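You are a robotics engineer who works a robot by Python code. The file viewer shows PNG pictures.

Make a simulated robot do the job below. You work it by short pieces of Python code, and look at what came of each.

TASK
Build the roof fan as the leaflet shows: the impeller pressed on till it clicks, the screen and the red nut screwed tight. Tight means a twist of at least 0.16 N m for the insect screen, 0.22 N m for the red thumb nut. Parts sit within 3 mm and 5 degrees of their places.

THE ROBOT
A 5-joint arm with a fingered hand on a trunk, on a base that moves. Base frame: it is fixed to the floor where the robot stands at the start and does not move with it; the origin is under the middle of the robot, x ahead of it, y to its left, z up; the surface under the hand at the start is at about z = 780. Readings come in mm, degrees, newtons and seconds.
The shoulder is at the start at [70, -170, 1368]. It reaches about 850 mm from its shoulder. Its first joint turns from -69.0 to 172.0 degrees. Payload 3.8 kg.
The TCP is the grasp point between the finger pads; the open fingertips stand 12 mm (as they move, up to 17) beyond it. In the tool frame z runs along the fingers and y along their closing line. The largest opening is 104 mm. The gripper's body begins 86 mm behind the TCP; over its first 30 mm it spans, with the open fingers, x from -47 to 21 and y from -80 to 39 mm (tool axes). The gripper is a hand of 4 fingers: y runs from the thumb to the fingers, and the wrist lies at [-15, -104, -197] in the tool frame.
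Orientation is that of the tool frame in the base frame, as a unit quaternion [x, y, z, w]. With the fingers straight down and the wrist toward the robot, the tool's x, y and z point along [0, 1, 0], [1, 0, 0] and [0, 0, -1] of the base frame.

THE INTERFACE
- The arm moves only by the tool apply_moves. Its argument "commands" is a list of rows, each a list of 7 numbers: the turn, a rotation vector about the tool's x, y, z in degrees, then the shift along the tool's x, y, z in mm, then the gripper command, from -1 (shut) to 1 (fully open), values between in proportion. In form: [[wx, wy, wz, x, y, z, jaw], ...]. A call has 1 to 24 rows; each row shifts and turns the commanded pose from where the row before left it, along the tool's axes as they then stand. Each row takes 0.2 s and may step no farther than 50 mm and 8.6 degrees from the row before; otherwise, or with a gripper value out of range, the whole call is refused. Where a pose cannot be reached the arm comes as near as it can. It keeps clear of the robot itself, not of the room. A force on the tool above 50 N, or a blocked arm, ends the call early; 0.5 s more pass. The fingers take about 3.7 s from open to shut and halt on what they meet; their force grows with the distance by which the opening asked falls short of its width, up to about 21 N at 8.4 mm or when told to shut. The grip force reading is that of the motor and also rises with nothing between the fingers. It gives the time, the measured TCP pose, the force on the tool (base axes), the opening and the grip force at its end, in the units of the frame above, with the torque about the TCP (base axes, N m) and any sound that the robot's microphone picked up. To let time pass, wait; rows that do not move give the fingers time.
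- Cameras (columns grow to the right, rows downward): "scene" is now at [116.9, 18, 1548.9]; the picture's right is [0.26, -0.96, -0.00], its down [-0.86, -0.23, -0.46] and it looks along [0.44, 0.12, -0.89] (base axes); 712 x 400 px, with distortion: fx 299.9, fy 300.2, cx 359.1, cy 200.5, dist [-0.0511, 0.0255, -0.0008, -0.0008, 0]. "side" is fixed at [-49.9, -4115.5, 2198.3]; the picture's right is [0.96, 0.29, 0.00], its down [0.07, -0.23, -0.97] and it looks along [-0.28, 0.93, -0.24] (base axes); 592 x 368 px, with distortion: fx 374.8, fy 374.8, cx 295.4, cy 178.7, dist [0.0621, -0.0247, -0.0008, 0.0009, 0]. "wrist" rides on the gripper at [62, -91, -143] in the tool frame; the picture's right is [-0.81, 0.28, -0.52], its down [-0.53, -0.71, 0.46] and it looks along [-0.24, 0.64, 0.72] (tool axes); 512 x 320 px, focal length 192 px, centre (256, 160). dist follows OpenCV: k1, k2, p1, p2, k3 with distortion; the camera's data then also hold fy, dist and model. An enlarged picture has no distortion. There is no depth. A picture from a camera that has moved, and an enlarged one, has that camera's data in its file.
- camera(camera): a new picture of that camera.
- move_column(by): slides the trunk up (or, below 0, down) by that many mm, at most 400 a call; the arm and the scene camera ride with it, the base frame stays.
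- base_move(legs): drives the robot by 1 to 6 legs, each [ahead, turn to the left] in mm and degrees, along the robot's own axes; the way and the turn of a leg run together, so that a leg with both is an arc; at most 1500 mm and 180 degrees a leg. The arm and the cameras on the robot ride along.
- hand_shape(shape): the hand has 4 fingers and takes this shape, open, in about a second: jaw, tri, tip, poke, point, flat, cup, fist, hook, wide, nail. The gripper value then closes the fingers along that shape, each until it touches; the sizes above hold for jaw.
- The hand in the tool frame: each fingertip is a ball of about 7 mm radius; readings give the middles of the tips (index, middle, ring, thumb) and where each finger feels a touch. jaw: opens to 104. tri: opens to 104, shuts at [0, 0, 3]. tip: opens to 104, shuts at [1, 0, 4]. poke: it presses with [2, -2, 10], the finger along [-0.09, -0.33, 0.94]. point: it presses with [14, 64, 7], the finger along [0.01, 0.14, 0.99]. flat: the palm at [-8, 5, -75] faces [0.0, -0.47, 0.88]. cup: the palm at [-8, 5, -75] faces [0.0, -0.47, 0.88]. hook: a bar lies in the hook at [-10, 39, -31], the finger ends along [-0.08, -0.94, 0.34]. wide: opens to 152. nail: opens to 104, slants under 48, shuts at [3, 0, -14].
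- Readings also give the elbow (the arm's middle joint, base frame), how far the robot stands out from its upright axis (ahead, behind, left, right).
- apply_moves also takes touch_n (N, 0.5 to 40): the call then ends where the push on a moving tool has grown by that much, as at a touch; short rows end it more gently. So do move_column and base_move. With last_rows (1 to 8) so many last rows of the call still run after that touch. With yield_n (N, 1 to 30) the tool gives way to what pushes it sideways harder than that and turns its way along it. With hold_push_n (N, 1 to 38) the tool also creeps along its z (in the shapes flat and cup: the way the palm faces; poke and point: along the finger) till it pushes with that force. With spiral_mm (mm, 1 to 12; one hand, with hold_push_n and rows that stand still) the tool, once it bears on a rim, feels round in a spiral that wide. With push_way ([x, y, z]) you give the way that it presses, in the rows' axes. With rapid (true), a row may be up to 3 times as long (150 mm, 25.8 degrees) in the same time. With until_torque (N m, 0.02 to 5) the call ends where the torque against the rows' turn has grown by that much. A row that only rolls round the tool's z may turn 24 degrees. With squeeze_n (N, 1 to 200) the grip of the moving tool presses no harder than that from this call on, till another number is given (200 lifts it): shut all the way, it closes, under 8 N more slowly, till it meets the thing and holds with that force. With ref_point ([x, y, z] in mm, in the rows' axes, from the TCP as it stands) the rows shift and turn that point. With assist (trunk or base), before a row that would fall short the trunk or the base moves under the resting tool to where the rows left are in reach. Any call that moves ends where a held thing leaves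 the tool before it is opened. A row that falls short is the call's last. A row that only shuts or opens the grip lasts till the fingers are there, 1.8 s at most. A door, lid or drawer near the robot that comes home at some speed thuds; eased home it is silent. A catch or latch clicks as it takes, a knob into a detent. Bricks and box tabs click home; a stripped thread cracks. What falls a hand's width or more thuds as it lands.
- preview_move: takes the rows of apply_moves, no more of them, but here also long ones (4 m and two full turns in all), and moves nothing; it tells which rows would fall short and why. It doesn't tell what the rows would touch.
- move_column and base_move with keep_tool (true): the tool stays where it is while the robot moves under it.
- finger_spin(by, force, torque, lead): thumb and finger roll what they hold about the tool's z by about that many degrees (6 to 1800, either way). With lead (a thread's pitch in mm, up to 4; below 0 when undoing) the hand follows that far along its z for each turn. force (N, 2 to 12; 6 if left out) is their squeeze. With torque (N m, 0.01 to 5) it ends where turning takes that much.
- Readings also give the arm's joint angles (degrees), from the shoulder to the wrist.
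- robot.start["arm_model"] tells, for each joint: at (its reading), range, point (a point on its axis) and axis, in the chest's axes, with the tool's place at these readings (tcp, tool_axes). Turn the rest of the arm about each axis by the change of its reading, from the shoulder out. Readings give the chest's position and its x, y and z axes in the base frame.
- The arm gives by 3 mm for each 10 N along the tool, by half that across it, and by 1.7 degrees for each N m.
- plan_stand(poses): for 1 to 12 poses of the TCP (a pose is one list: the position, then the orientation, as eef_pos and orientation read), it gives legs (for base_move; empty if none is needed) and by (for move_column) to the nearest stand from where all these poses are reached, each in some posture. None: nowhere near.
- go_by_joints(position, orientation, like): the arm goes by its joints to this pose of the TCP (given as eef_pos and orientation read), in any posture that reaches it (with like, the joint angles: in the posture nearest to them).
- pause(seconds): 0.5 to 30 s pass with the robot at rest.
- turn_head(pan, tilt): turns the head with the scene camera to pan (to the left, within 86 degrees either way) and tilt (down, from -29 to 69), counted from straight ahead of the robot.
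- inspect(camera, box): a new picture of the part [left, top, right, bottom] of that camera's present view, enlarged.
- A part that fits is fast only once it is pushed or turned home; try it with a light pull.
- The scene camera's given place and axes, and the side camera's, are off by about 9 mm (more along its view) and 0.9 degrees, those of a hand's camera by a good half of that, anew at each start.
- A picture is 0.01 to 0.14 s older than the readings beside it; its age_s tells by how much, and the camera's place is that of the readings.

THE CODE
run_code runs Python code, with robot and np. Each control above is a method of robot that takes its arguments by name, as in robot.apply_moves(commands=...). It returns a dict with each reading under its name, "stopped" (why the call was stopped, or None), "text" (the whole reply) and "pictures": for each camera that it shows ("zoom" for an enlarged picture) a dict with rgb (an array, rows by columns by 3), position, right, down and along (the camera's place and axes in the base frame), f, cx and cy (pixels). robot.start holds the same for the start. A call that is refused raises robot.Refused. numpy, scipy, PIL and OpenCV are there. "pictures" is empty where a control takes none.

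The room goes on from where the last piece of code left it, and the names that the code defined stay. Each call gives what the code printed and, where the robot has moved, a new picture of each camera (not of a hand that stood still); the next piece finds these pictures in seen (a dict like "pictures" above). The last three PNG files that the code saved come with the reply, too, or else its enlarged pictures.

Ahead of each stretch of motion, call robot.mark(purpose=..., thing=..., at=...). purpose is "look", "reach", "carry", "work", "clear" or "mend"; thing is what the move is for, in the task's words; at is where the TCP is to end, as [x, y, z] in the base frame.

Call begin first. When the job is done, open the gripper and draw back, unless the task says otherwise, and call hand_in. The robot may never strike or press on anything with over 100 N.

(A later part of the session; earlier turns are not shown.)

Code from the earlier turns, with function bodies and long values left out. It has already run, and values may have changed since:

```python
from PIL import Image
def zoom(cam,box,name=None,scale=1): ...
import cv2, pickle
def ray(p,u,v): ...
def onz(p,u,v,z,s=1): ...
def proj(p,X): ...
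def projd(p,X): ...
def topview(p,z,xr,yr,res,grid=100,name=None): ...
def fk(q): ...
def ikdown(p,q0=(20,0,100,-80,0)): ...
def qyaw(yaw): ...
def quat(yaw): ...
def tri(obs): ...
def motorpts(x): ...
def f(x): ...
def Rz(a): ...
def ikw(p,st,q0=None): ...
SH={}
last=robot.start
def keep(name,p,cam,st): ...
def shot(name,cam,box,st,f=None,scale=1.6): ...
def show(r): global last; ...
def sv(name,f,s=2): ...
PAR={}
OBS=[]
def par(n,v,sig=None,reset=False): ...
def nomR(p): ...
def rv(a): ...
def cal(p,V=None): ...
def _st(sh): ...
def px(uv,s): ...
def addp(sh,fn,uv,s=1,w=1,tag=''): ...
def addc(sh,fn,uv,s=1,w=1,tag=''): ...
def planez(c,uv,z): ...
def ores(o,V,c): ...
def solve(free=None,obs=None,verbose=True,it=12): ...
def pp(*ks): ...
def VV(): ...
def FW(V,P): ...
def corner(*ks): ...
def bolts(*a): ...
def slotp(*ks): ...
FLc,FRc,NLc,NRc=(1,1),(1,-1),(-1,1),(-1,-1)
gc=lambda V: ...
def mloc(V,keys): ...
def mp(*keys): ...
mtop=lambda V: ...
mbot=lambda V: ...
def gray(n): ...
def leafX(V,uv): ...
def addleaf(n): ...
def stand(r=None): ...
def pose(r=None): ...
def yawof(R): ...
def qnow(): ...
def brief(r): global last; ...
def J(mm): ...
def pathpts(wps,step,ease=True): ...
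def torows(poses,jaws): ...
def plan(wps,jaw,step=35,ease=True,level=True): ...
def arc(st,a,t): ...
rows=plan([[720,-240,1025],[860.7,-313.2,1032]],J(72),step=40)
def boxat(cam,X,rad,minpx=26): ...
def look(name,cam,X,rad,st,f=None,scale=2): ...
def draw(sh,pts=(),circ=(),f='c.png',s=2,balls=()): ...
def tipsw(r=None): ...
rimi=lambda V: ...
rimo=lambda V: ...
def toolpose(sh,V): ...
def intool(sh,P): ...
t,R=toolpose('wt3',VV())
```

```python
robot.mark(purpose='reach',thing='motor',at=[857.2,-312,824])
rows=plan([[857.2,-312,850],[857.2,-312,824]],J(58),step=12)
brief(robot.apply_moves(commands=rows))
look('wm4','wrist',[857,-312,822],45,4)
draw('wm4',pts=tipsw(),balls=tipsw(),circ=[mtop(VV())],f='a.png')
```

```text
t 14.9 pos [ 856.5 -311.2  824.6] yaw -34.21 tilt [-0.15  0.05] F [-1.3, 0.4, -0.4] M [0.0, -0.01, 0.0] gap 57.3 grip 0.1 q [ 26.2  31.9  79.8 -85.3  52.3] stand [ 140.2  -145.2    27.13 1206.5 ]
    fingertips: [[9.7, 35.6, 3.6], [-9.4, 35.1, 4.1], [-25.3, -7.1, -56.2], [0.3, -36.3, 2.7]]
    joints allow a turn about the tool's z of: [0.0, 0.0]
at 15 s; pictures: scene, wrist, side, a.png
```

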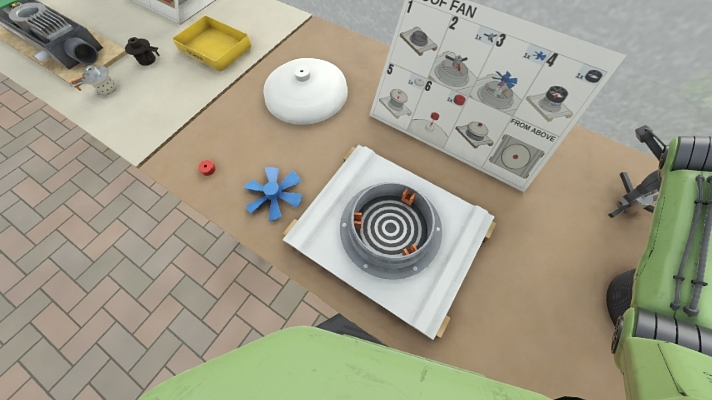

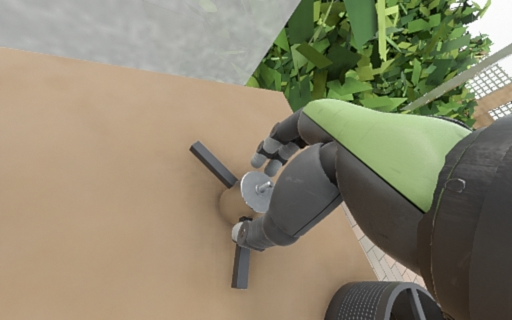

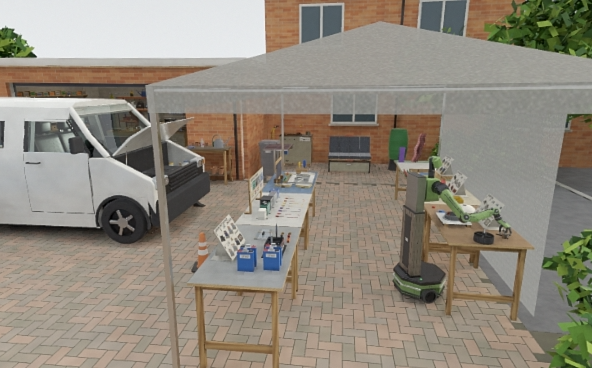

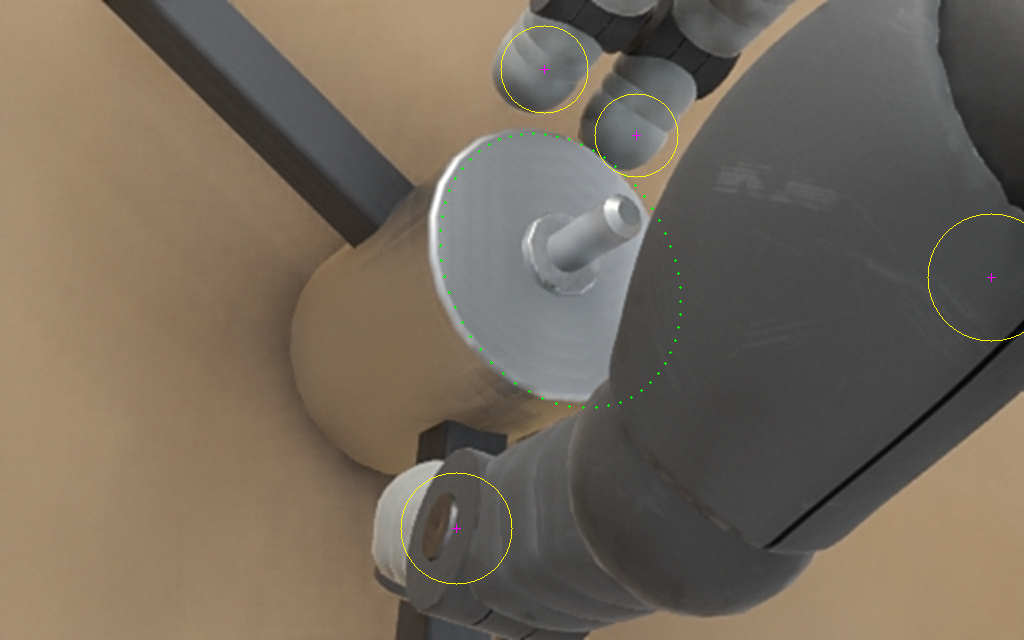

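```python
Z=[0,0,0,0,0,0]
brief(robot.apply_moves(commands=[Z+[-1],Z+[-1]],squeeze_n=14))
if 30<last['finger_gap']<45:
    robot.mark(purpose='carry',thing='motor',at=[444,45,864])
    brief(robot.move_column(by=150))
    look('wm5','wrist',pose()[0]-[0,0,12],85,5,'a.png');look('zm5','scene',pose()[0]-[0,0,12],85,5,'b.png')
```

```text
t 16.8 pos [ 856.7 -311.3  824.2] yaw -34.21 tilt [-0.15  0.05] F [-0.8, 0.1, -0.1] M [-0.01, -0.06, -0.01] gap 32.3 grip 10.7 q [ 26.1  31.9  79.8 -85.2  52.3] stand [ 140.3  -145.1    27.13 1206.5 ]
    mean force: [0.3, -0.07, -0.11]
    fingertips: [[8.7, 22.0, 4.1], [-9.3, 22.9, 3.5], [-25.0, -7.4, -61.4], [0.1, -24.6, 3.6]]
    touch: [[7.0, 18.1, 4.9], [-7.7, 18.1, 4.5], -, [0.4, -20.2, 3.2]]
    joints allow a turn about the tool's z of: [0.0, 0.0]
t 19.1 pos [ 856.  -311.2  972.1] yaw -34.21 tilt [-0.15  0.05] F [-0.1, -0.4, -1.4] M [0.0, 0.02, -0.02] gap 31.7 grip 14.2 q [ 26.1  32.   80.  -85.4  52.3] stand [ 140.2  -145.5    27.13 1353.8 ]
    fingertips: [[8.7, 22.0, 4.1], [-9.3, 22.9, 3.5], [-24.8, -4.5, -65.9], [0.1, -24.6, 3.6]]
    touch: [[7.6, 18.3, 4.6], [-7.9, 17.8, 4.1], -, [-0.8, -20.4, 2.7]]
at 19 s; pictures: scene, wrist, side, a.png, b.png
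```

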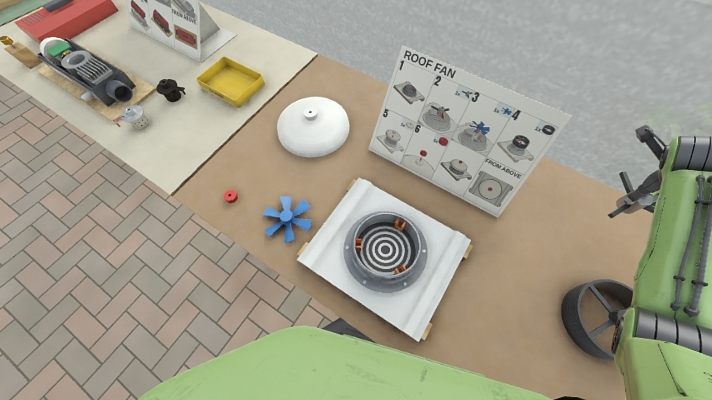

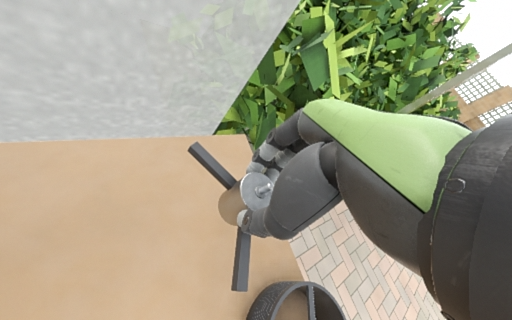

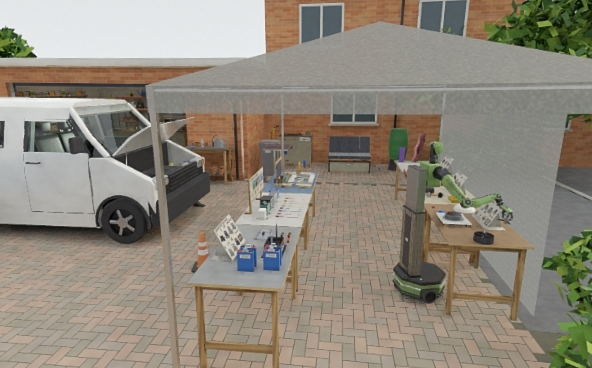

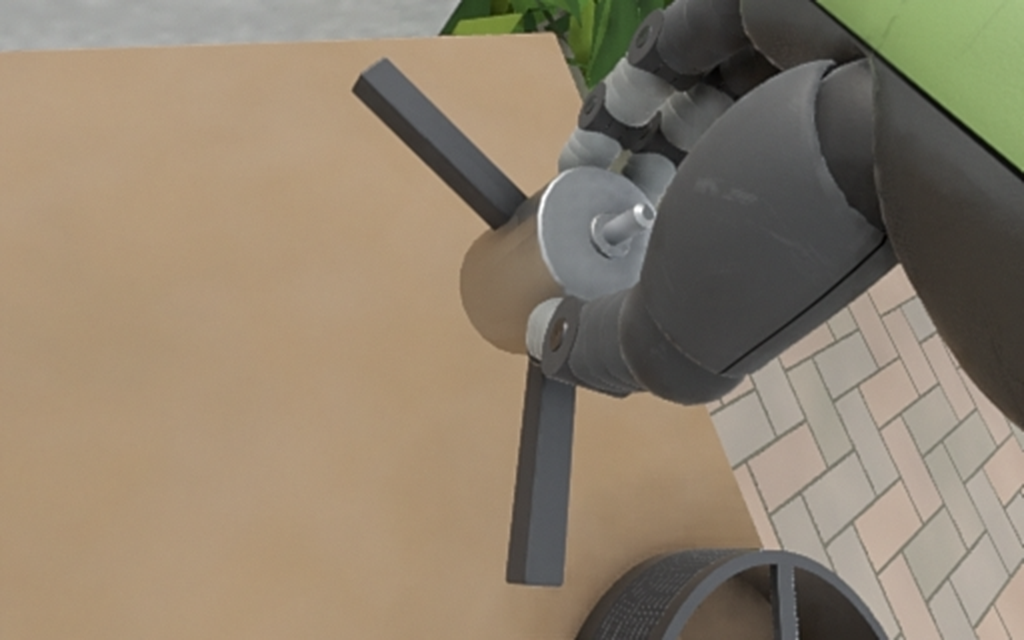

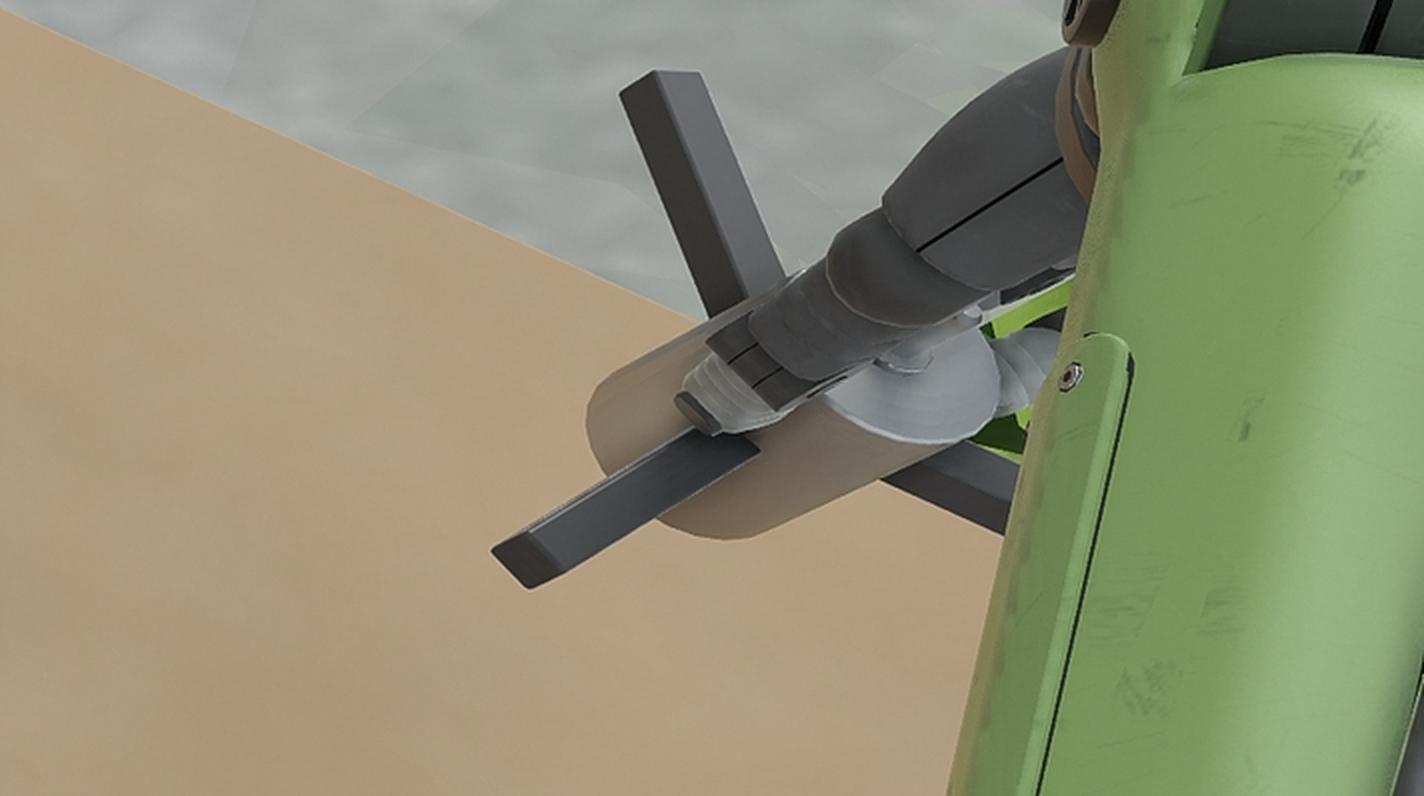

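```python
T0=np.array([[0,1,0],[1,0,0],[0,0,-1.]])
par('Mh',[0,0,-43,74,0,0],reset=True)
def heldR(h): return rv([h[4],h[5],0])@rv([0,0,h[3]])
def mh(sh,*keys,P='Mh'): return intool(sh,lambda V:(mloc(V,keys)@heldR(V[P]).T+V[P][:3])@T0.T)
addp('wm5',mh('wm5','sh',(0,1,1),(0,-1,1),(0,1,0),(1,-1,1),(1,1,1),(1,-1,0)),[(646,212),(363,75),(386,57),(352,90),(525,585),(563,586),(506,581)],2,tag='mh')
addp('zm5',mh('wm5',(0,1,1),(0,-1,1),(0,1,0),(1,-1,1),(1,1,1),(1,-1,0),(1,1,0)),[(655,69),(700,72),(619,94),(527,531),(563,572),(490,550),(527,590)],2,w=.6,tag='mh')
addp('wm4',mp('sh'),[(626,212)],2,tag='m');addc('wm4',mtop,[(429,235),(525,128),(575,401)],2,.5,'mt');addc('wm4',mbot,[(291,345),(330,438)],2,.4,'mb')
solve(verbose=.8);pp('Mh','mt_wrist','mr_wrist','F','tz','nt_wrist4','nt_wrist3','nt_wrist5')
want=PAR['F']['v'][3]+120-PAR['Mh']['v'][3];print('want yaw',want)
st=stand()
for a_,t_ in ((0,25),(-20,25),(-30,25),(-40,25),(-30,30),(-40,30),(-50,30),(-50,35),(-60,40)):
    s2=arc(st,a_,t_);a=ikw([444,44.8,870],s2);b=ikw([444,44.8,940],s2);print(a_,t_,np.array(s2),a[0],round(a[2],2),round(b[2],2),round(b[1],1),a[4])
```

```text
wb0/g:1.0 wm1/mb:1.2 zb3/ri:1.0 zb3/ro:1.0
Mh [  0.53   0.93 -41.7   74.83   0.6   -0.44] +- [1.31 1.13 2.14 0.26 1.22 1.3 ]
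mt_wrist [0.32 1.94 2.01] +- [1.03 1.   1.92]
mr_wrist [-0.05  0.42 -0.02] +- [0.14 0.15 0.15]
F [444.18  44.91 813.74   9.59] +- [1.45 1.2  2.32 0.15]
tz [781.03] +- [1.89]
nt_wrist4 [-0.47 -0.46  0.09] +- [0.61 0.66 0.69]
nt_wrist3 [ 0.25  0.08 -0.08] +- [0.62 0.64 0.7 ]
nt_wrist5 [-0.05 -0.01  0.03] +- [0.78 0.77 0.78]
want yaw 54.751914108053214
0 25 [ 140.2  -145.5    52.13 1353.8 ] [-25.56  -6.71 127.84 -65.55 -10.08] 57.3 58.93 0.0 [ 336.72 -122.99 -483.8 ]
-20 25 [ 124.92 -158.16   52.13 1353.8 ] [-21.96  -5.42 125.7  -66.94  -8.36] 56.79 58.12 0.0 [ 356.09 -127.29 -483.8 ]
-30 25 [ 117.28 -164.48   52.13 1353.8 ] [-20.2   -4.83 124.56 -67.53  -7.54] 56.49 57.68 0.0 [ 365.78 -129.44 -483.8 ]
-40 25 [ 109.64 -170.81   52.13 1353.8 ] [-18.45  -4.28 123.36 -68.05  -6.74] 56.17 57.22 0.0 [ 375.46 -131.58 -483.8 ]
-30 30 [ 118.2  -165.39   57.13 1353.8 ] [-22.71   1.03 126.34 -66.64   1.59] 56.26 56.01 0.0 [ 353.37 -159.55 -483.8 ]
-40 30 [ 110.87 -172.03   57.13 1353.8 ] [-20.98   1.5  125.21 -67.24   2.33] 55.8 55.44 0.0 [ 362.92 -162.11 -483.8 ]
-50 30 [ 103.54 -178.66   57.13 1353.8 ] [-19.27   1.93 124.03 -67.79   3.04] 55.34 54.86 0.0 [ 372.47 -164.67 -483.8 ]
-50 35 [ 105.17 -180.08   62.13 1353.8 ] [-22.33   7.96 125.75 -66.85  12.29] 55.3 53.35 0.0 [ 357.2 -194.4 -483.8]
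-60 40 [ 100.2  -188.59   67.13 1353.8 ] [-24.29  14.56 126.16 -66.29  22.4 ] 55.01 51.33 0.0 [ 348.66 -226.06 -483.8 ]
at 19 s; pictures: none, as the robot has not moved
```

```python
def fromchest(pc,st=None):
    st=st or stand();return Rz(st[2])@np.array(pc,float)+[st[0],st[1],st[3]]
s2=arc(stand(),-62,30);pc=ikw([444.2,44,938],s2)[4];tg=fromchest(pc);print(tg)
rows=plan([tg],-1,step=32);print(len(rows),np.abs(np.array(rows)).max(0))
pv=robot.preview_move(commands=rows);print(pv['text'])
if 'every row' in pv['text']:
    brief(robot.apply_moves(commands=rows))
    if last['stopped'] is None:
        brief(robot.base_move(legs=[[-62.5,30.3]]))
        look('wm6','wrist',[pose()[0]-[0,0,12],[444,45,840]],85,6,'a.png');look('zm6','scene',[pose()[0]-[0,0,12],[444,45,830]],100,6,'b.png')
```

```text
[ 558.15 -120.51  938.  ]
15 [ 0.01  0.01  5.97 16.41 29.41  3.    1.  ]
every row is in reach
fingertips at the last pose, as now bent (base frame): [[575.0, -103.0, 935.0], [583.0, -119.0, 935.0], [565.0, -145.0, 1005.0], [536.0, -131.0, 936.0]]
t 22.4 pos [ 561.  -119.8  938.4] yaw 24.08 tilt [ 0.1  -0.06] F [-0.2, 0.5, -1.3] M [-0.02, 0.01, -0.02] gap 30.5 grip 14.3 q [-13.3   3.2 133.7 -83.5   4.9] stand [ 139.8  -143.9    27.13 1354.2 ]
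    fingertips: [[8.7, 22.0, 4.1], [-8.2, 23.3, 4.0], [-24.8, -4.5, -65.9], [0.7, -24.9, 2.5]]
    touch: [[7.4, 17.3, 4.3], [-5.5, 17.5, 4.3], -, [1.4, -19.9, 3.0]]
    joints allow a turn about the tool's z of: [0.0, 0.0]
t 24.4 pos [448.   42.1 938.6] yaw 53.28 tilt [0. 0.] F [0.3, -0.3, -1.5] M [0.04, -0.02, -0.02] gap 30.3 grip 13.7 q [-13.2   3.1 133.6 -83.5   5. ] stand [  92.5  -185.8    56.52 1354.5 ]
    fingertips: [[8.4, 22.0, 4.5], [-8.4, 23.0, 4.5], [-24.8, -4.5, -65.9], [0.7, -24.9, 2.5]]
    touch: [[7.3, 18.0, 3.6], [-6.9, 18.1, 4.1], -, [-0.4, -18.7, 3.0]]
at 24 s; pictures: scene, wrist, side, a.png, b.png
```

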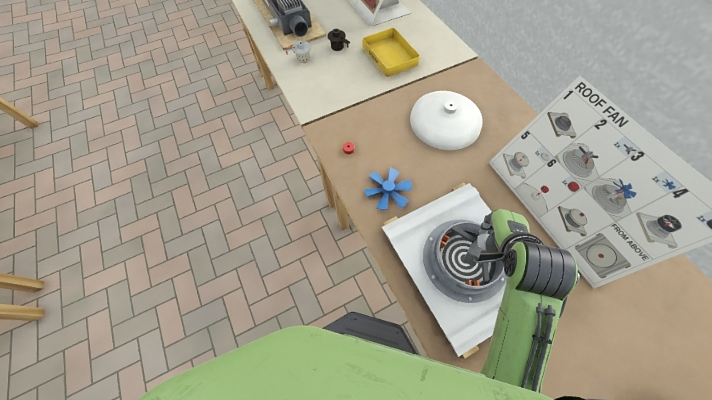

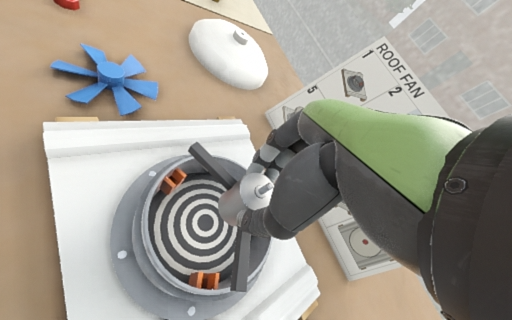

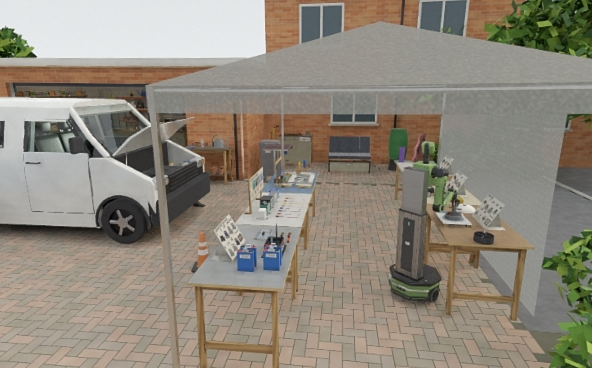

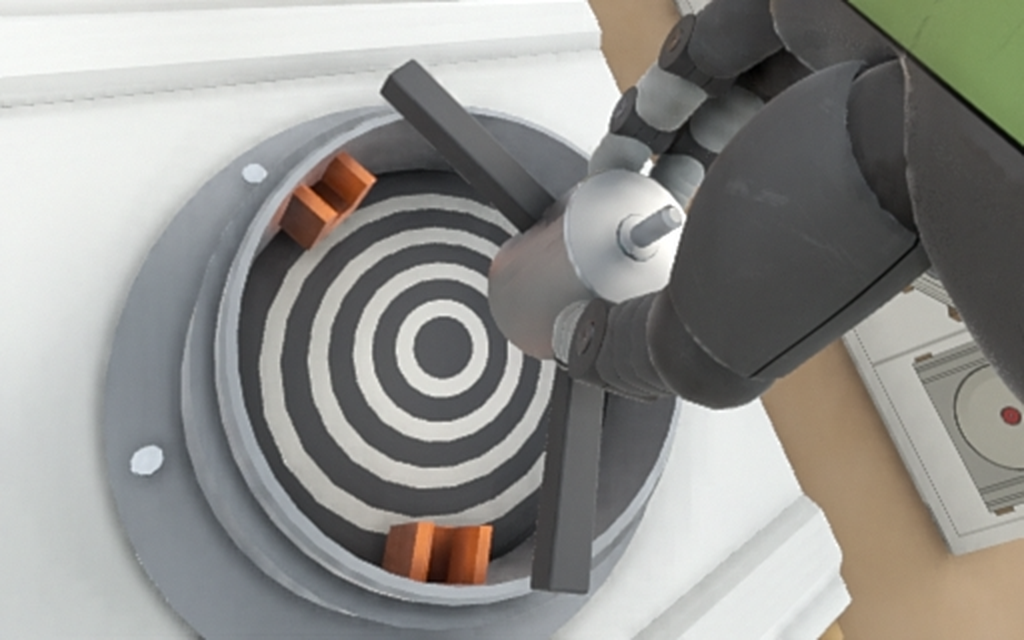

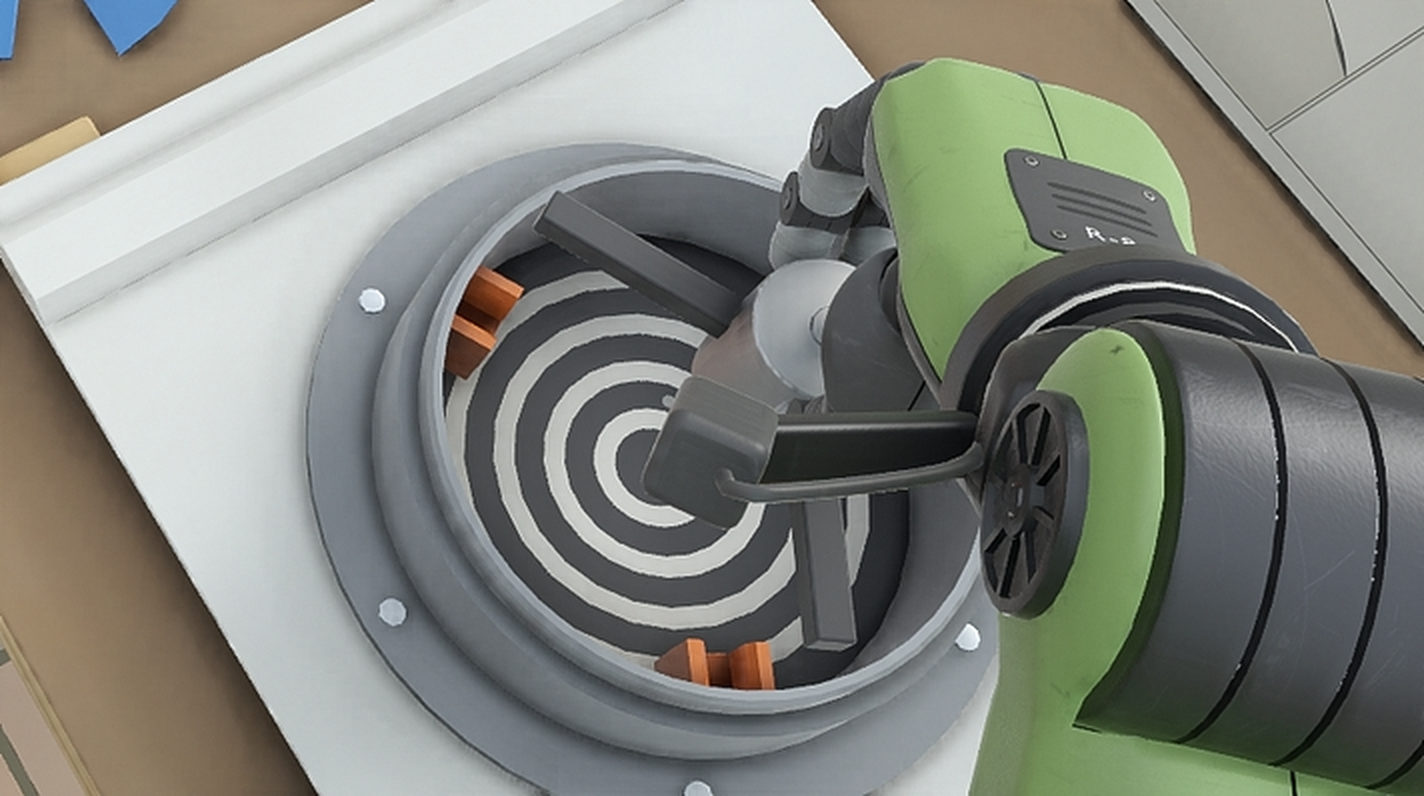

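```python
addp('wm6',bolts(120,180),[(254,173),(146,460)],2,tag='bo');addp('wm6',gc,[(443,346)],2,tag='g')
addp('wm6',slotp((120,-1,0),(120,1,0),(240,-1,1),(240,1,1),(240,-1,0)),[(377,179),(307,250),(419,521),(492,526),(391,526)],2,tag='sl')
addp('zm6',bolts(120,180,300),[(371,299),(392,611),(967,637)],2,tag='bo')
addp('zm6',slotp((120,-1,1),(120,1,0),(240,-1,1),(240,1,1)),[(524,288),(467,379),(686,638),(769,642)],2,tag='sl')
par('Mh2',PAR['Mh']['v'],[3,3,3,3,1,1]*np.ones(6),reset=True)
addp('wm6',mh('wm6','sh',(0,1,1),(0,-1,1),(0,1,0),(1,-1,1),(1,1,1),(1,-1,0),P='Mh2'),[(676,215),(391,76),(414,59),(380,92),(550,591),(589,592),(531,587)],2,tag='mh')
addp('zm6',mh('wm6',(0,1,1),(0,-1,1),(0,1,0),(1,-1,1),(1,1,1),(1,-1,0),P='Mh2'),[(543,219),(557,191),(533,228),(820,641),(857,642),(804,650)],2,w=.6,tag='mh')
look('zl6','scene',[[690,290,785],[730,-123,785],[800,300,1047]],10,6);addleaf('zl6')
look('wl6','wrist',[[690,290,785],[730,-123,785],[800,300,1047]],10,6);addleaf('wl6')
look('zi6','scene',[332,298,795],85,6);look('zn6','scene',[268,468,790],35,6);look('zh6','scene',[600,485,800],135,6)
look('wi6','wrist',[332,298,795],85,6);look('wh6','wrist',[600,485,810],135,6)
solve(verbose=.8);pp('Mh','Mh2','mt_wrist','mr_wrist','F','tz','nt_wrist6','nr_wrist6','mot','slot','rim')
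V=VV();t,R=toolpose('wm6',V);print(t,pose()[0],yawof(R))
ends=lambda sh,P:np.array([mh(sh,(k,1,0),(k,-1,0),P=P)(VV()).mean(0) for k in (0,1,2)])
E=ends('wm6','Mh2');c=E.mean(0);print(E,c,[np.degrees(np.arctan2(*(e-c)[1::-1]))%120 for e in E],'shift',V['F'][:2]-c[:2])
for z in (938,900,880,865): print(z,ikw([444,44,z],stand())[2])
print(ikw(pose()[0],stand())[2])
```

```text
zl6 69
wl6 20
wb0/g:1.0 z20/sl:0.9 wm1/mb:1.2 zb3/ri:0.9 zb3/ro:1.0 wm6/sl:6.1
Mh [  0.47   1.2  -41.49  74.81   0.55  -0.47] +- [1.05 0.97 1.91 0.25 1.22 1.29]
Mh2 [  0.81   0.29 -41.95  74.2    0.36  -0.17] +- [0.95 0.82 1.55 0.33 0.69 0.77]
mt_wrist [-0.02  1.69  1.65] +- [0.86 0.85 1.44]
mr_wrist [-0.06  0.48 -0.03] +- [0.12 0.12 0.13]
F [444.06  45.21 814.21   9.57] +- [1.06 0.85 1.96 0.13]
tz [781.07] +- [1.65]
nt_wrist6 [-0.15 -0.02 -0.05] +- [0.62 0.66 0.65]
nr_wrist6 [-0.01  0.09 -0.03] +- [0.11 0.11 0.1 ]
mot [73.48  9.17 19.9  29.08 46.92 63.79 19.81] +- [0.18 0.16 0.5  0.49 0.52 0.55 0.13]
slot [60.05 10.99 13.93 43.29  5.52 27.47] +- [0.2  0.09 0.76 0.77 0.25 0.86]
rim [52.29 74.87 77.21] +- [1.1  0.36 0.65]
[448.08  41.98 938.7 ] [448.   42.1 938.6] 53.253375336402456
[[403.74 101.   917.06]
 [420.26 -25.19 916.32]
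 [521.29  52.21 916.58]] [448.43  42.67 916.65] [np.float64(7.458828637286786), np.float64(7.4580022723572625), np.float64(7.458660083812357)] shift [-4.37  2.54]
938 53.881210482078096
900 54.18514587679095
880 54.327496925849815
865 54.42567341016057
52.908461069609174
at 24 s; pictures: 101_zoom.png, 103_zoom.png, 105_zoom.png
```

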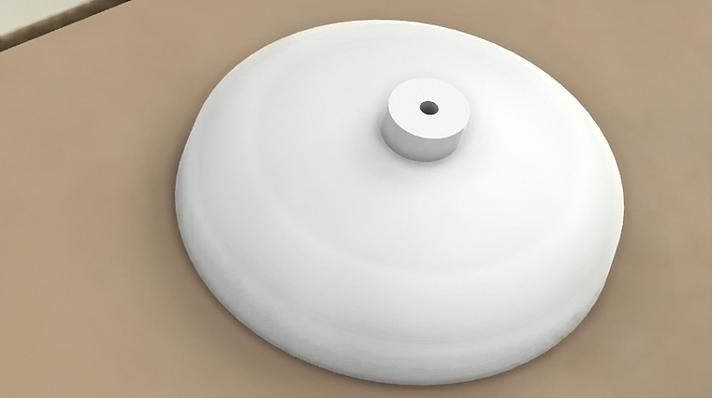

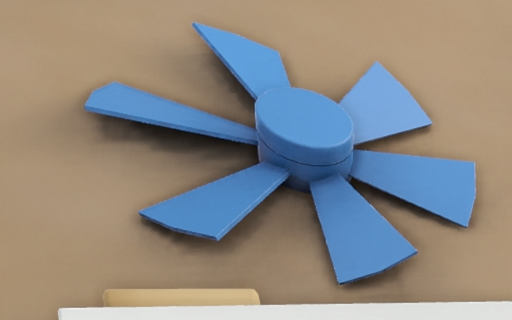

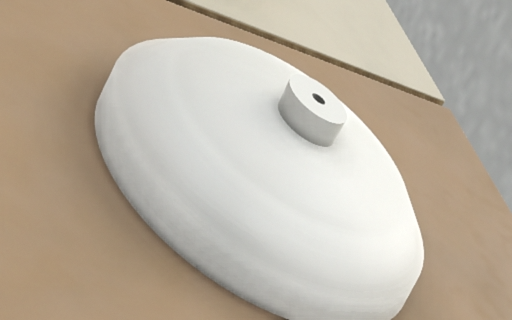

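```python
def rm(sh,tag): OBS[:]=[o for o in OBS if not(o['sh']==sh and o['tag']==tag)]
rm('wm6','sl');addp('wm6',slotp((120,-1,1),(120,1,0),(240,-1,1),(240,1,1),(240,-1,0)),[(377,179),(307,250),(419,521),(492,526),(391,526)],2,tag='sl')
solve(verbose=.8);V=VV();E=ends('wm6','Mh2');sh=V['F'][:2]-E.mean(0)[:2];print(sh)
p=pose()[0];xy=p[:2]+sh
rows=plan([[*xy,915],[*xy,893]],-1,step=13)
brief(robot.apply_moves(commands=rows))
look('wm7','wrist',[pose()[0]-[0,0,12],[444,45,840]],88,7,'a.png');look('zm7','scene',[pose()[0]-[0,0,12],[444,45,830]],100,7,'b.png');
```

```text
wb0/g:1.0 wm1/mb:1.2 zb3/ri:0.9 zb3/ro:1.0
[-4.34  2.49]
t 26.3 pos [443.4  46.4 893.5] yaw 54.14 tilt [-0.36 -0.  ] F [-0.3, 0.2, -1.7] M [0.01, -0.02, 0.01] gap 30.7 grip 14.1 q [-15.9   2.  126.1 -73.2   3.5] stand [  92.4  -185.6    56.48 1354.5 ]
    fingertips: [[8.4, 22.0, 4.5], [-8.4, 23.0, 4.5], [-24.8, -4.5, -65.9], [-0.9, -25.1, 3.0]]
    touch: [[7.1, 18.2, 4.7], [-6.6, 18.8, 4.5], -, [-0.7, -20.0, 3.5]]
    joints allow a turn about the tool's z of: [0.0, 0.0]
at 26 s; pictures: scene, wrist, side, a.png, b.png
```

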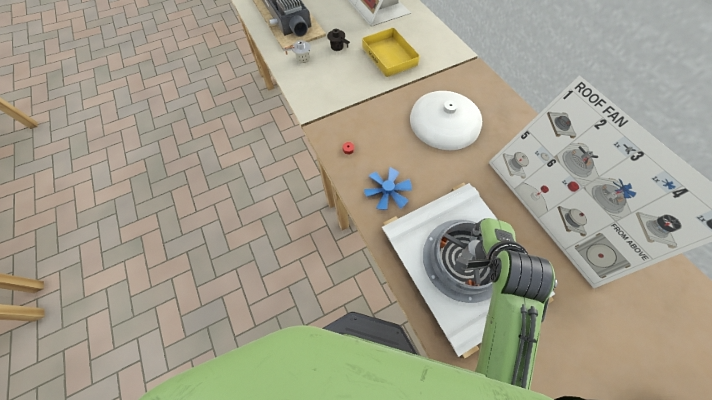

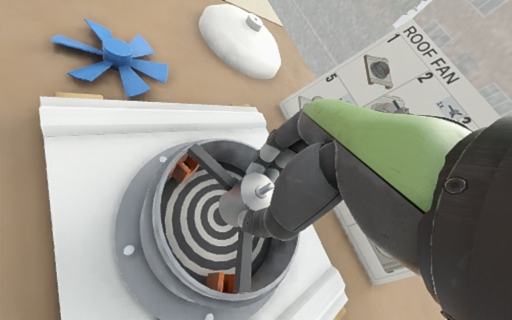

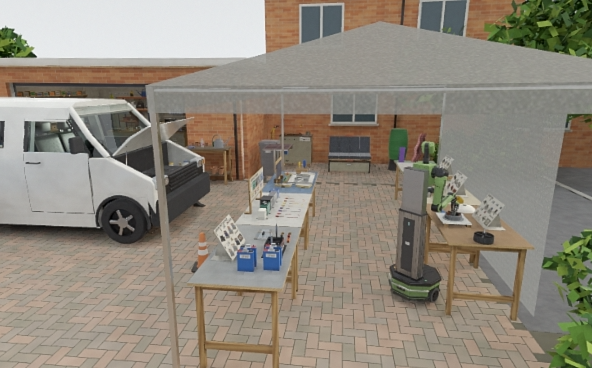

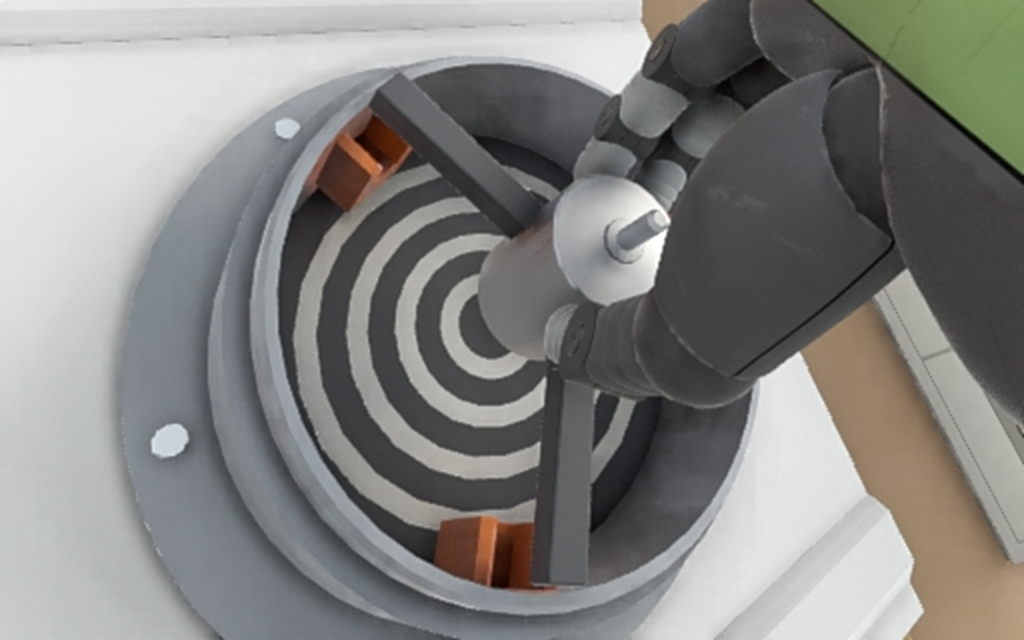

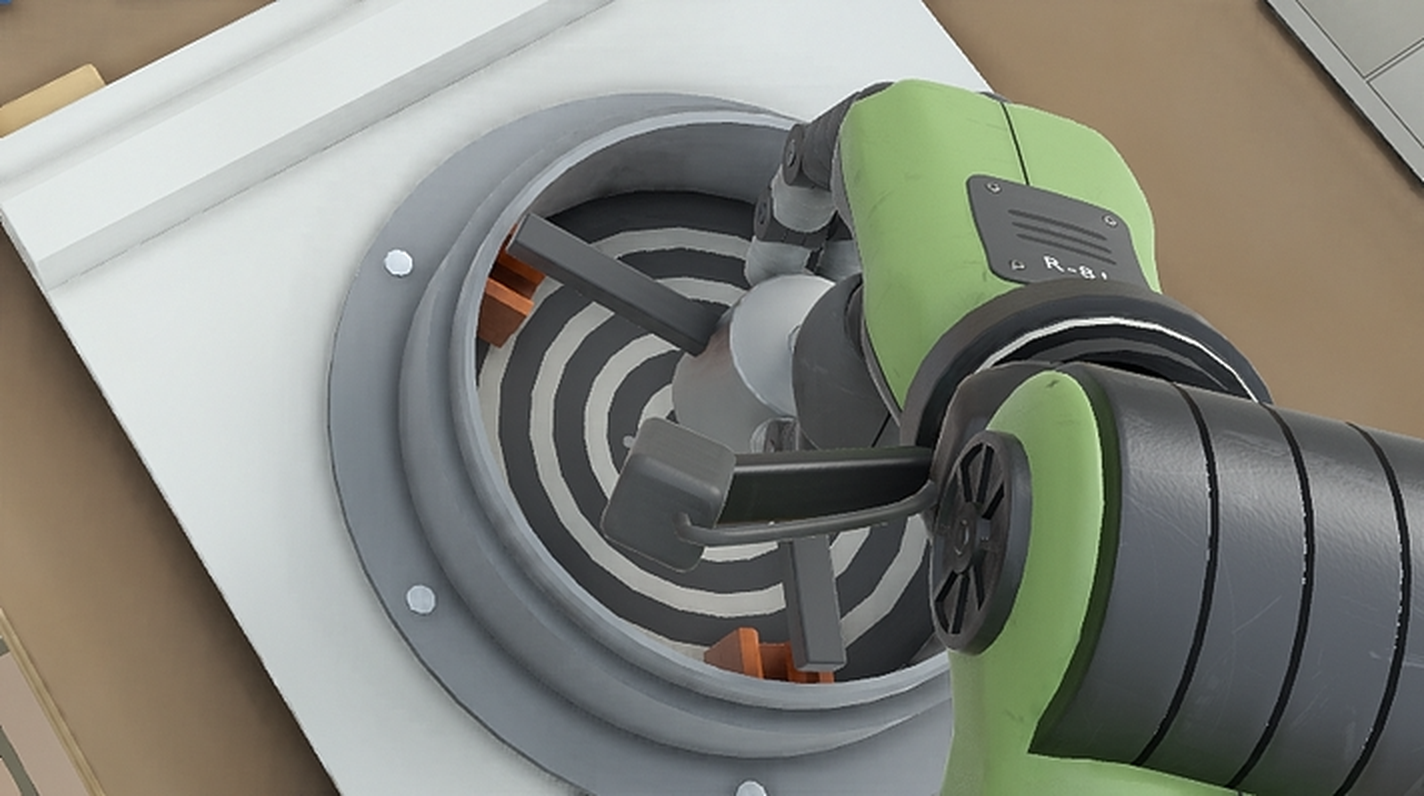

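```python
addp('wm7',bolts(120,180),[(287,128),(169,440)],2,tag='bo')
addp('wm7',slotp((120,1,0),(120,1,1),(240,-1,1),(240,-1,0)),[(347,211),(375,174),(481,516),(441,521)],2,tag='sl')
addc('wm7',rimi,[(275,310),(495,64),(530,592),(747,405),(350,505)],2,.5,'ri')
addp('zm7',bolts(120,180),[(398,262),(421,599)],2,tag='bo');addp('zm7',slotp((120,1,0),(240,-1,1)),[(499,348),(738,628)],2,tag='sl')
par('Mh3',PAR['Mh2']['v'],np.array([1,1,1,1,1,1.]),reset=True)
addp('wm7',mh('wm7','sh',(0,1,1),(0,-1,1),(0,1,0),(1,-1,1),(1,1,1),(1,-1,0),P='Mh3'),[(661,220),(379,89),(402,72),(368,104),(549,585),(587,585),(531,581)],2,tag='mh')
addp('zm7',mh('wm7',(0,1,1),(0,-1,1),(0,1,0),(1,-1,1),(1,1,1),(1,-1,0),P='Mh3'),[(515,240),(528,212),(505,249),(810,663),(846,663),(795,670)],2,w=.6,tag='mh')
look('zl7','scene',[[690,290,785],[730,-123,785],[800,300,1047]],10,7);addleaf('zl7')
solve(verbose=.8);pp('Mh3','F','nt_wrist7')
V=VV();E=ends('wm7','Mh3');c=E.mean(0);print(E,c,np.degrees(np.arctan2(*(E[0]-c)[1::-1]))%120,'shift',V['F'][:2]-c[:2])
for e,a in zip(E,(120,240,0)): print(Rz(V['F'][3]+a).T@(e-V['F'][:3]))
```

```text
zl7 69
wb0/g:1.0 wm1/mb:1.2 zb3/ri:1.0 zb3/ro:1.0 wt3/tips:1.1 wm7/ri:1.0
Mh3 [ -0.01  -1.09 -41.89  75.98   0.45  -0.  ] +- [0.66 0.62 0.85 0.3  0.63 0.71]
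F [444.05  45.41 813.91   9.59] +- [0.83 0.7  1.53 0.12]
nt_wrist7 [ 0.52  0.16 -0.16] +- [0.59 0.59 0.63]
[[397.58 102.05 872.29]
 [420.05 -23.34 871.5 ]
 [517.4   58.82 870.77]] [445.01  45.84 871.52] 10.160108741716073 shift [-0.97 -0.43]
[73.25 -0.28 58.39]
[72.81  1.5  57.59]
[74.57  1.   56.86]
at 26 s; pictures: 113_zoom.png
```

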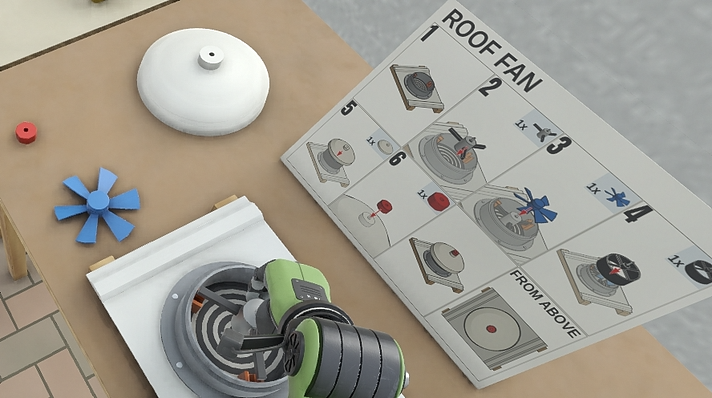

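```python
def rel(ds,jaw,**kw):
    # world-frame steps, tilt kept, yaw as the arm's joints give it
    p0,R0=pose();st=stand();a=ikw(p0,st,qnow());q=a[0];poses=[];P=p0.copy()
    for d in ds:
        P=P+d;q,e,y,_,_=ikw(P,st,q);poses.append((P,Rz(y-a[2])@R0))
    return torows(poses,[jaw]*len(ds) if np.isscalar(jaw) else jaw)
rows=rel([[-1,-.4,-2]]+[[0,0,-3.5]]*7+[[0,0,-2]]*4,-1)
brief(robot.apply_moves(commands=rows,touch_n=4))
look('wm8','wrist',[pose()[0]-[0,0,12],[444,45,840]],88,8,'a.png');look('zm8','scene',[pose()[0]-[0,0,12],[444,45,830]],100,8,'b.png');
```

```text
t 28.3 pos [442.9  45.  876.5] yaw 54.62 tilt [-0.22  0.07] F [2.5, -1.4, 0.0] M [0.02, 0.03, -0.02] gap 31.0 grip 13.6 q [-16.8   1.6 123.4 -69.6   2.9] stand [  92.7  -186.     56.47 1354.5 ]
    fingertips: [[8.4, 22.0, 4.5], [-8.4, 23.0, 4.5], [-24.8, -4.5, -65.9], [1.0, -24.8, 3.9]]
    touch: [[7.5, 18.9, 4.1], [-7.2, 19.5, 3.6], -, [-1.5, -20.8, 3.4]]
    joints allow a turn about the tool's z of: [0.0, 0.0]
    stopped in row 7: the force on the tool changed by as much as was asked; the commanded pose now lies on the row's line, as far along as the tool got
at 28 s; pictures: scene, wrist, side, a.png, b.png
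```

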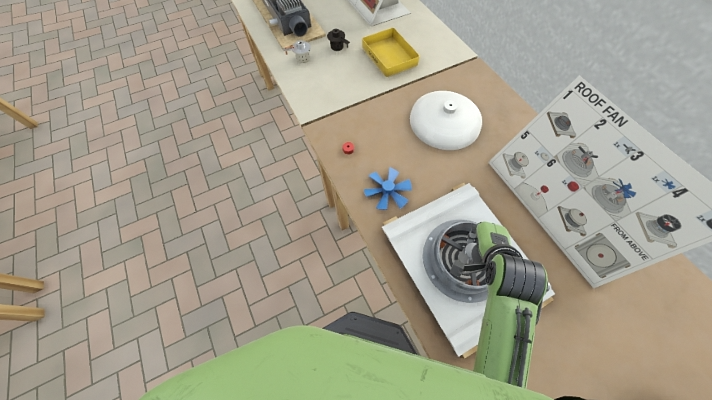

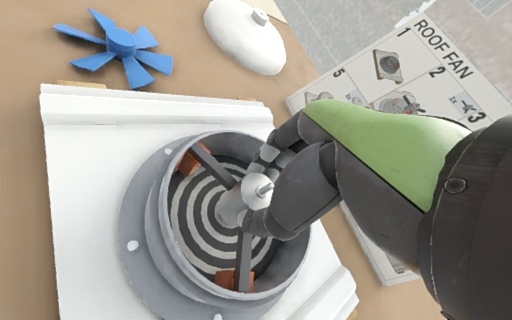

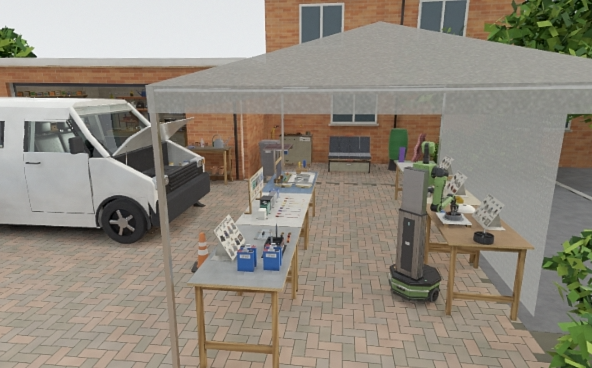

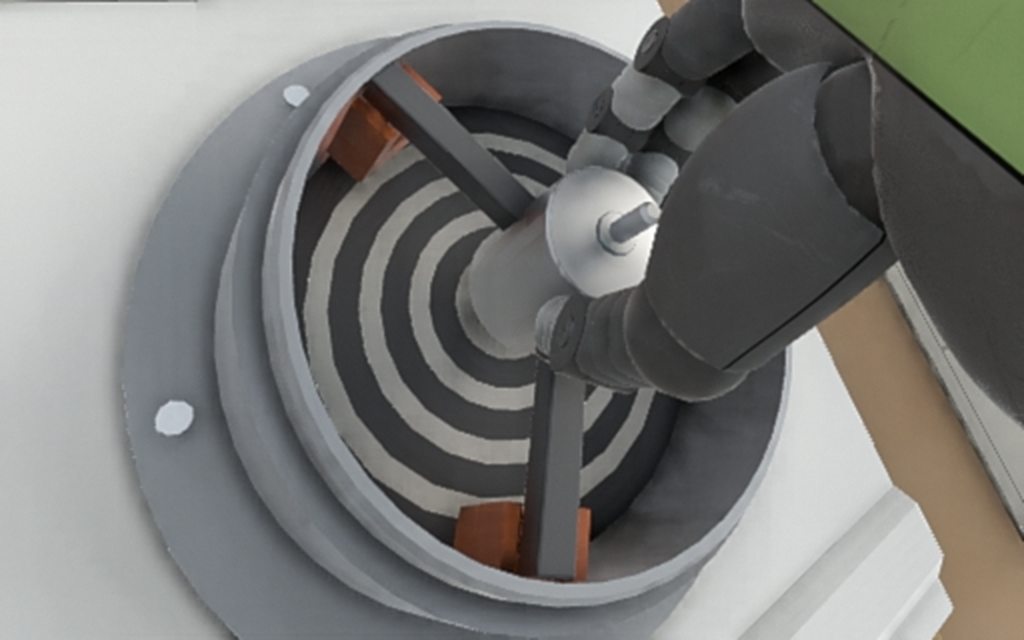

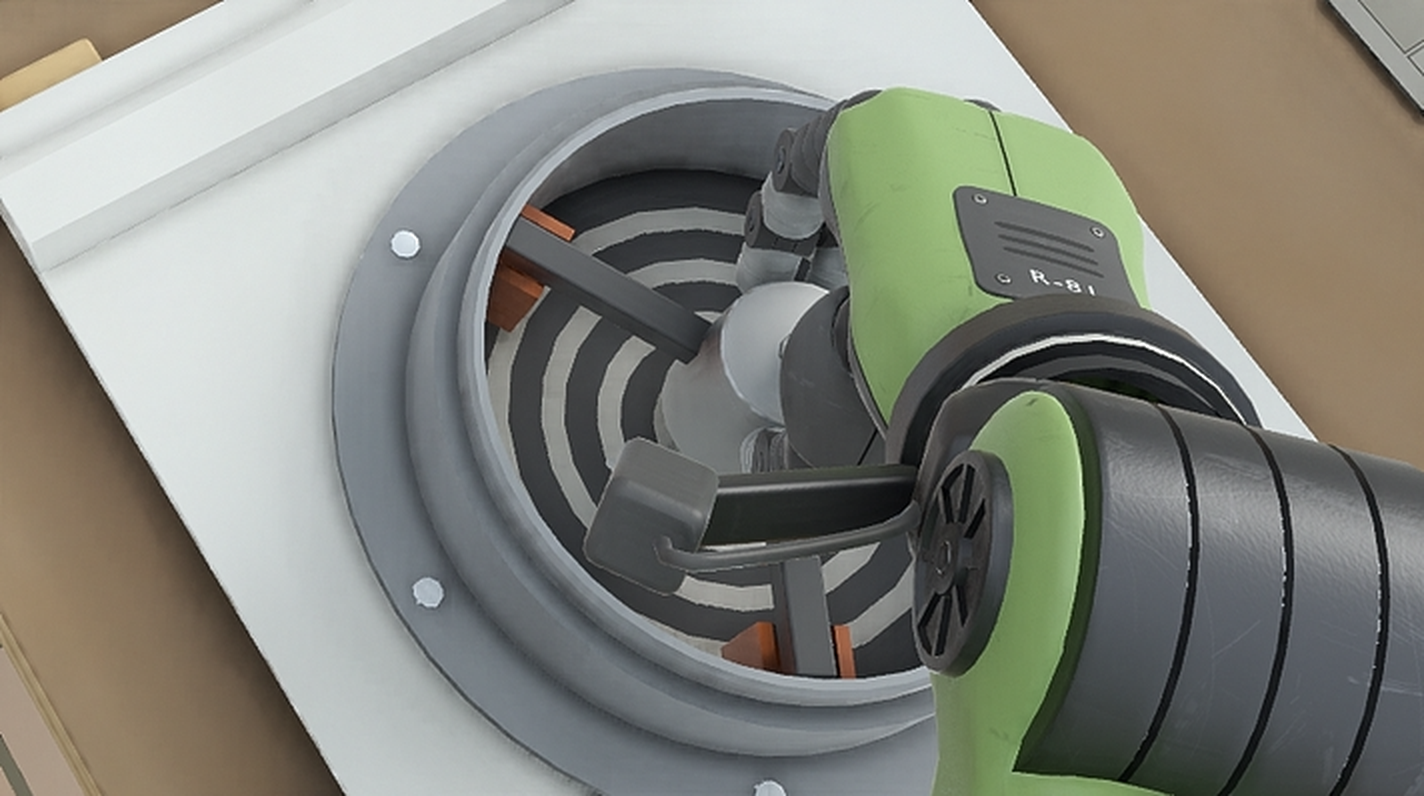

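```python
rows=rel([[.55,-.3,-2]]+[[0,0,-2.5]]*3+[[0,0,-1.5]]*6,-1)
brief(robot.apply_moves(commands=rows,touch_n=7))
look('wm9','wrist',[pose()[0]-[0,0,12],[444,45,840]],88,9,'a.png');look('zm9','scene',[pose()[0]-[0,0,12],[444,45,830]],100,9,'b.png');
```

```text
t 29.7 pos [442.9  44.6 873.1] yaw 54.62 tilt [-0.22  0.07] F [1.0, -0.9, -2.8] M [0.0, -0.06, -0.05] gap 31.6 grip 14.5 q [-16.8   1.7 122.8 -69.1   2.9] stand [  92.7  -185.7    56.49 1354.5 ]
    fingertips: [[8.4, 22.0, 4.5], [-8.5, 22.8, 4.6], [-24.8, -4.5, -65.9], [1.0, -24.8, 3.9]]
    touch: [[6.6, 17.9, 3.9], [-6.0, 19.3, 3.9], -, [-0.6, -20.1, 3.3]]
    joints allow a turn about the tool's z of: [0.0, 0.0]
    stopped in row 5: the force on the tool changed by as much as was asked; the commanded pose now lies on the row's line, as far along as the tool got
at 30 s; pictures: scene, wrist, side, a.png, b.png
```

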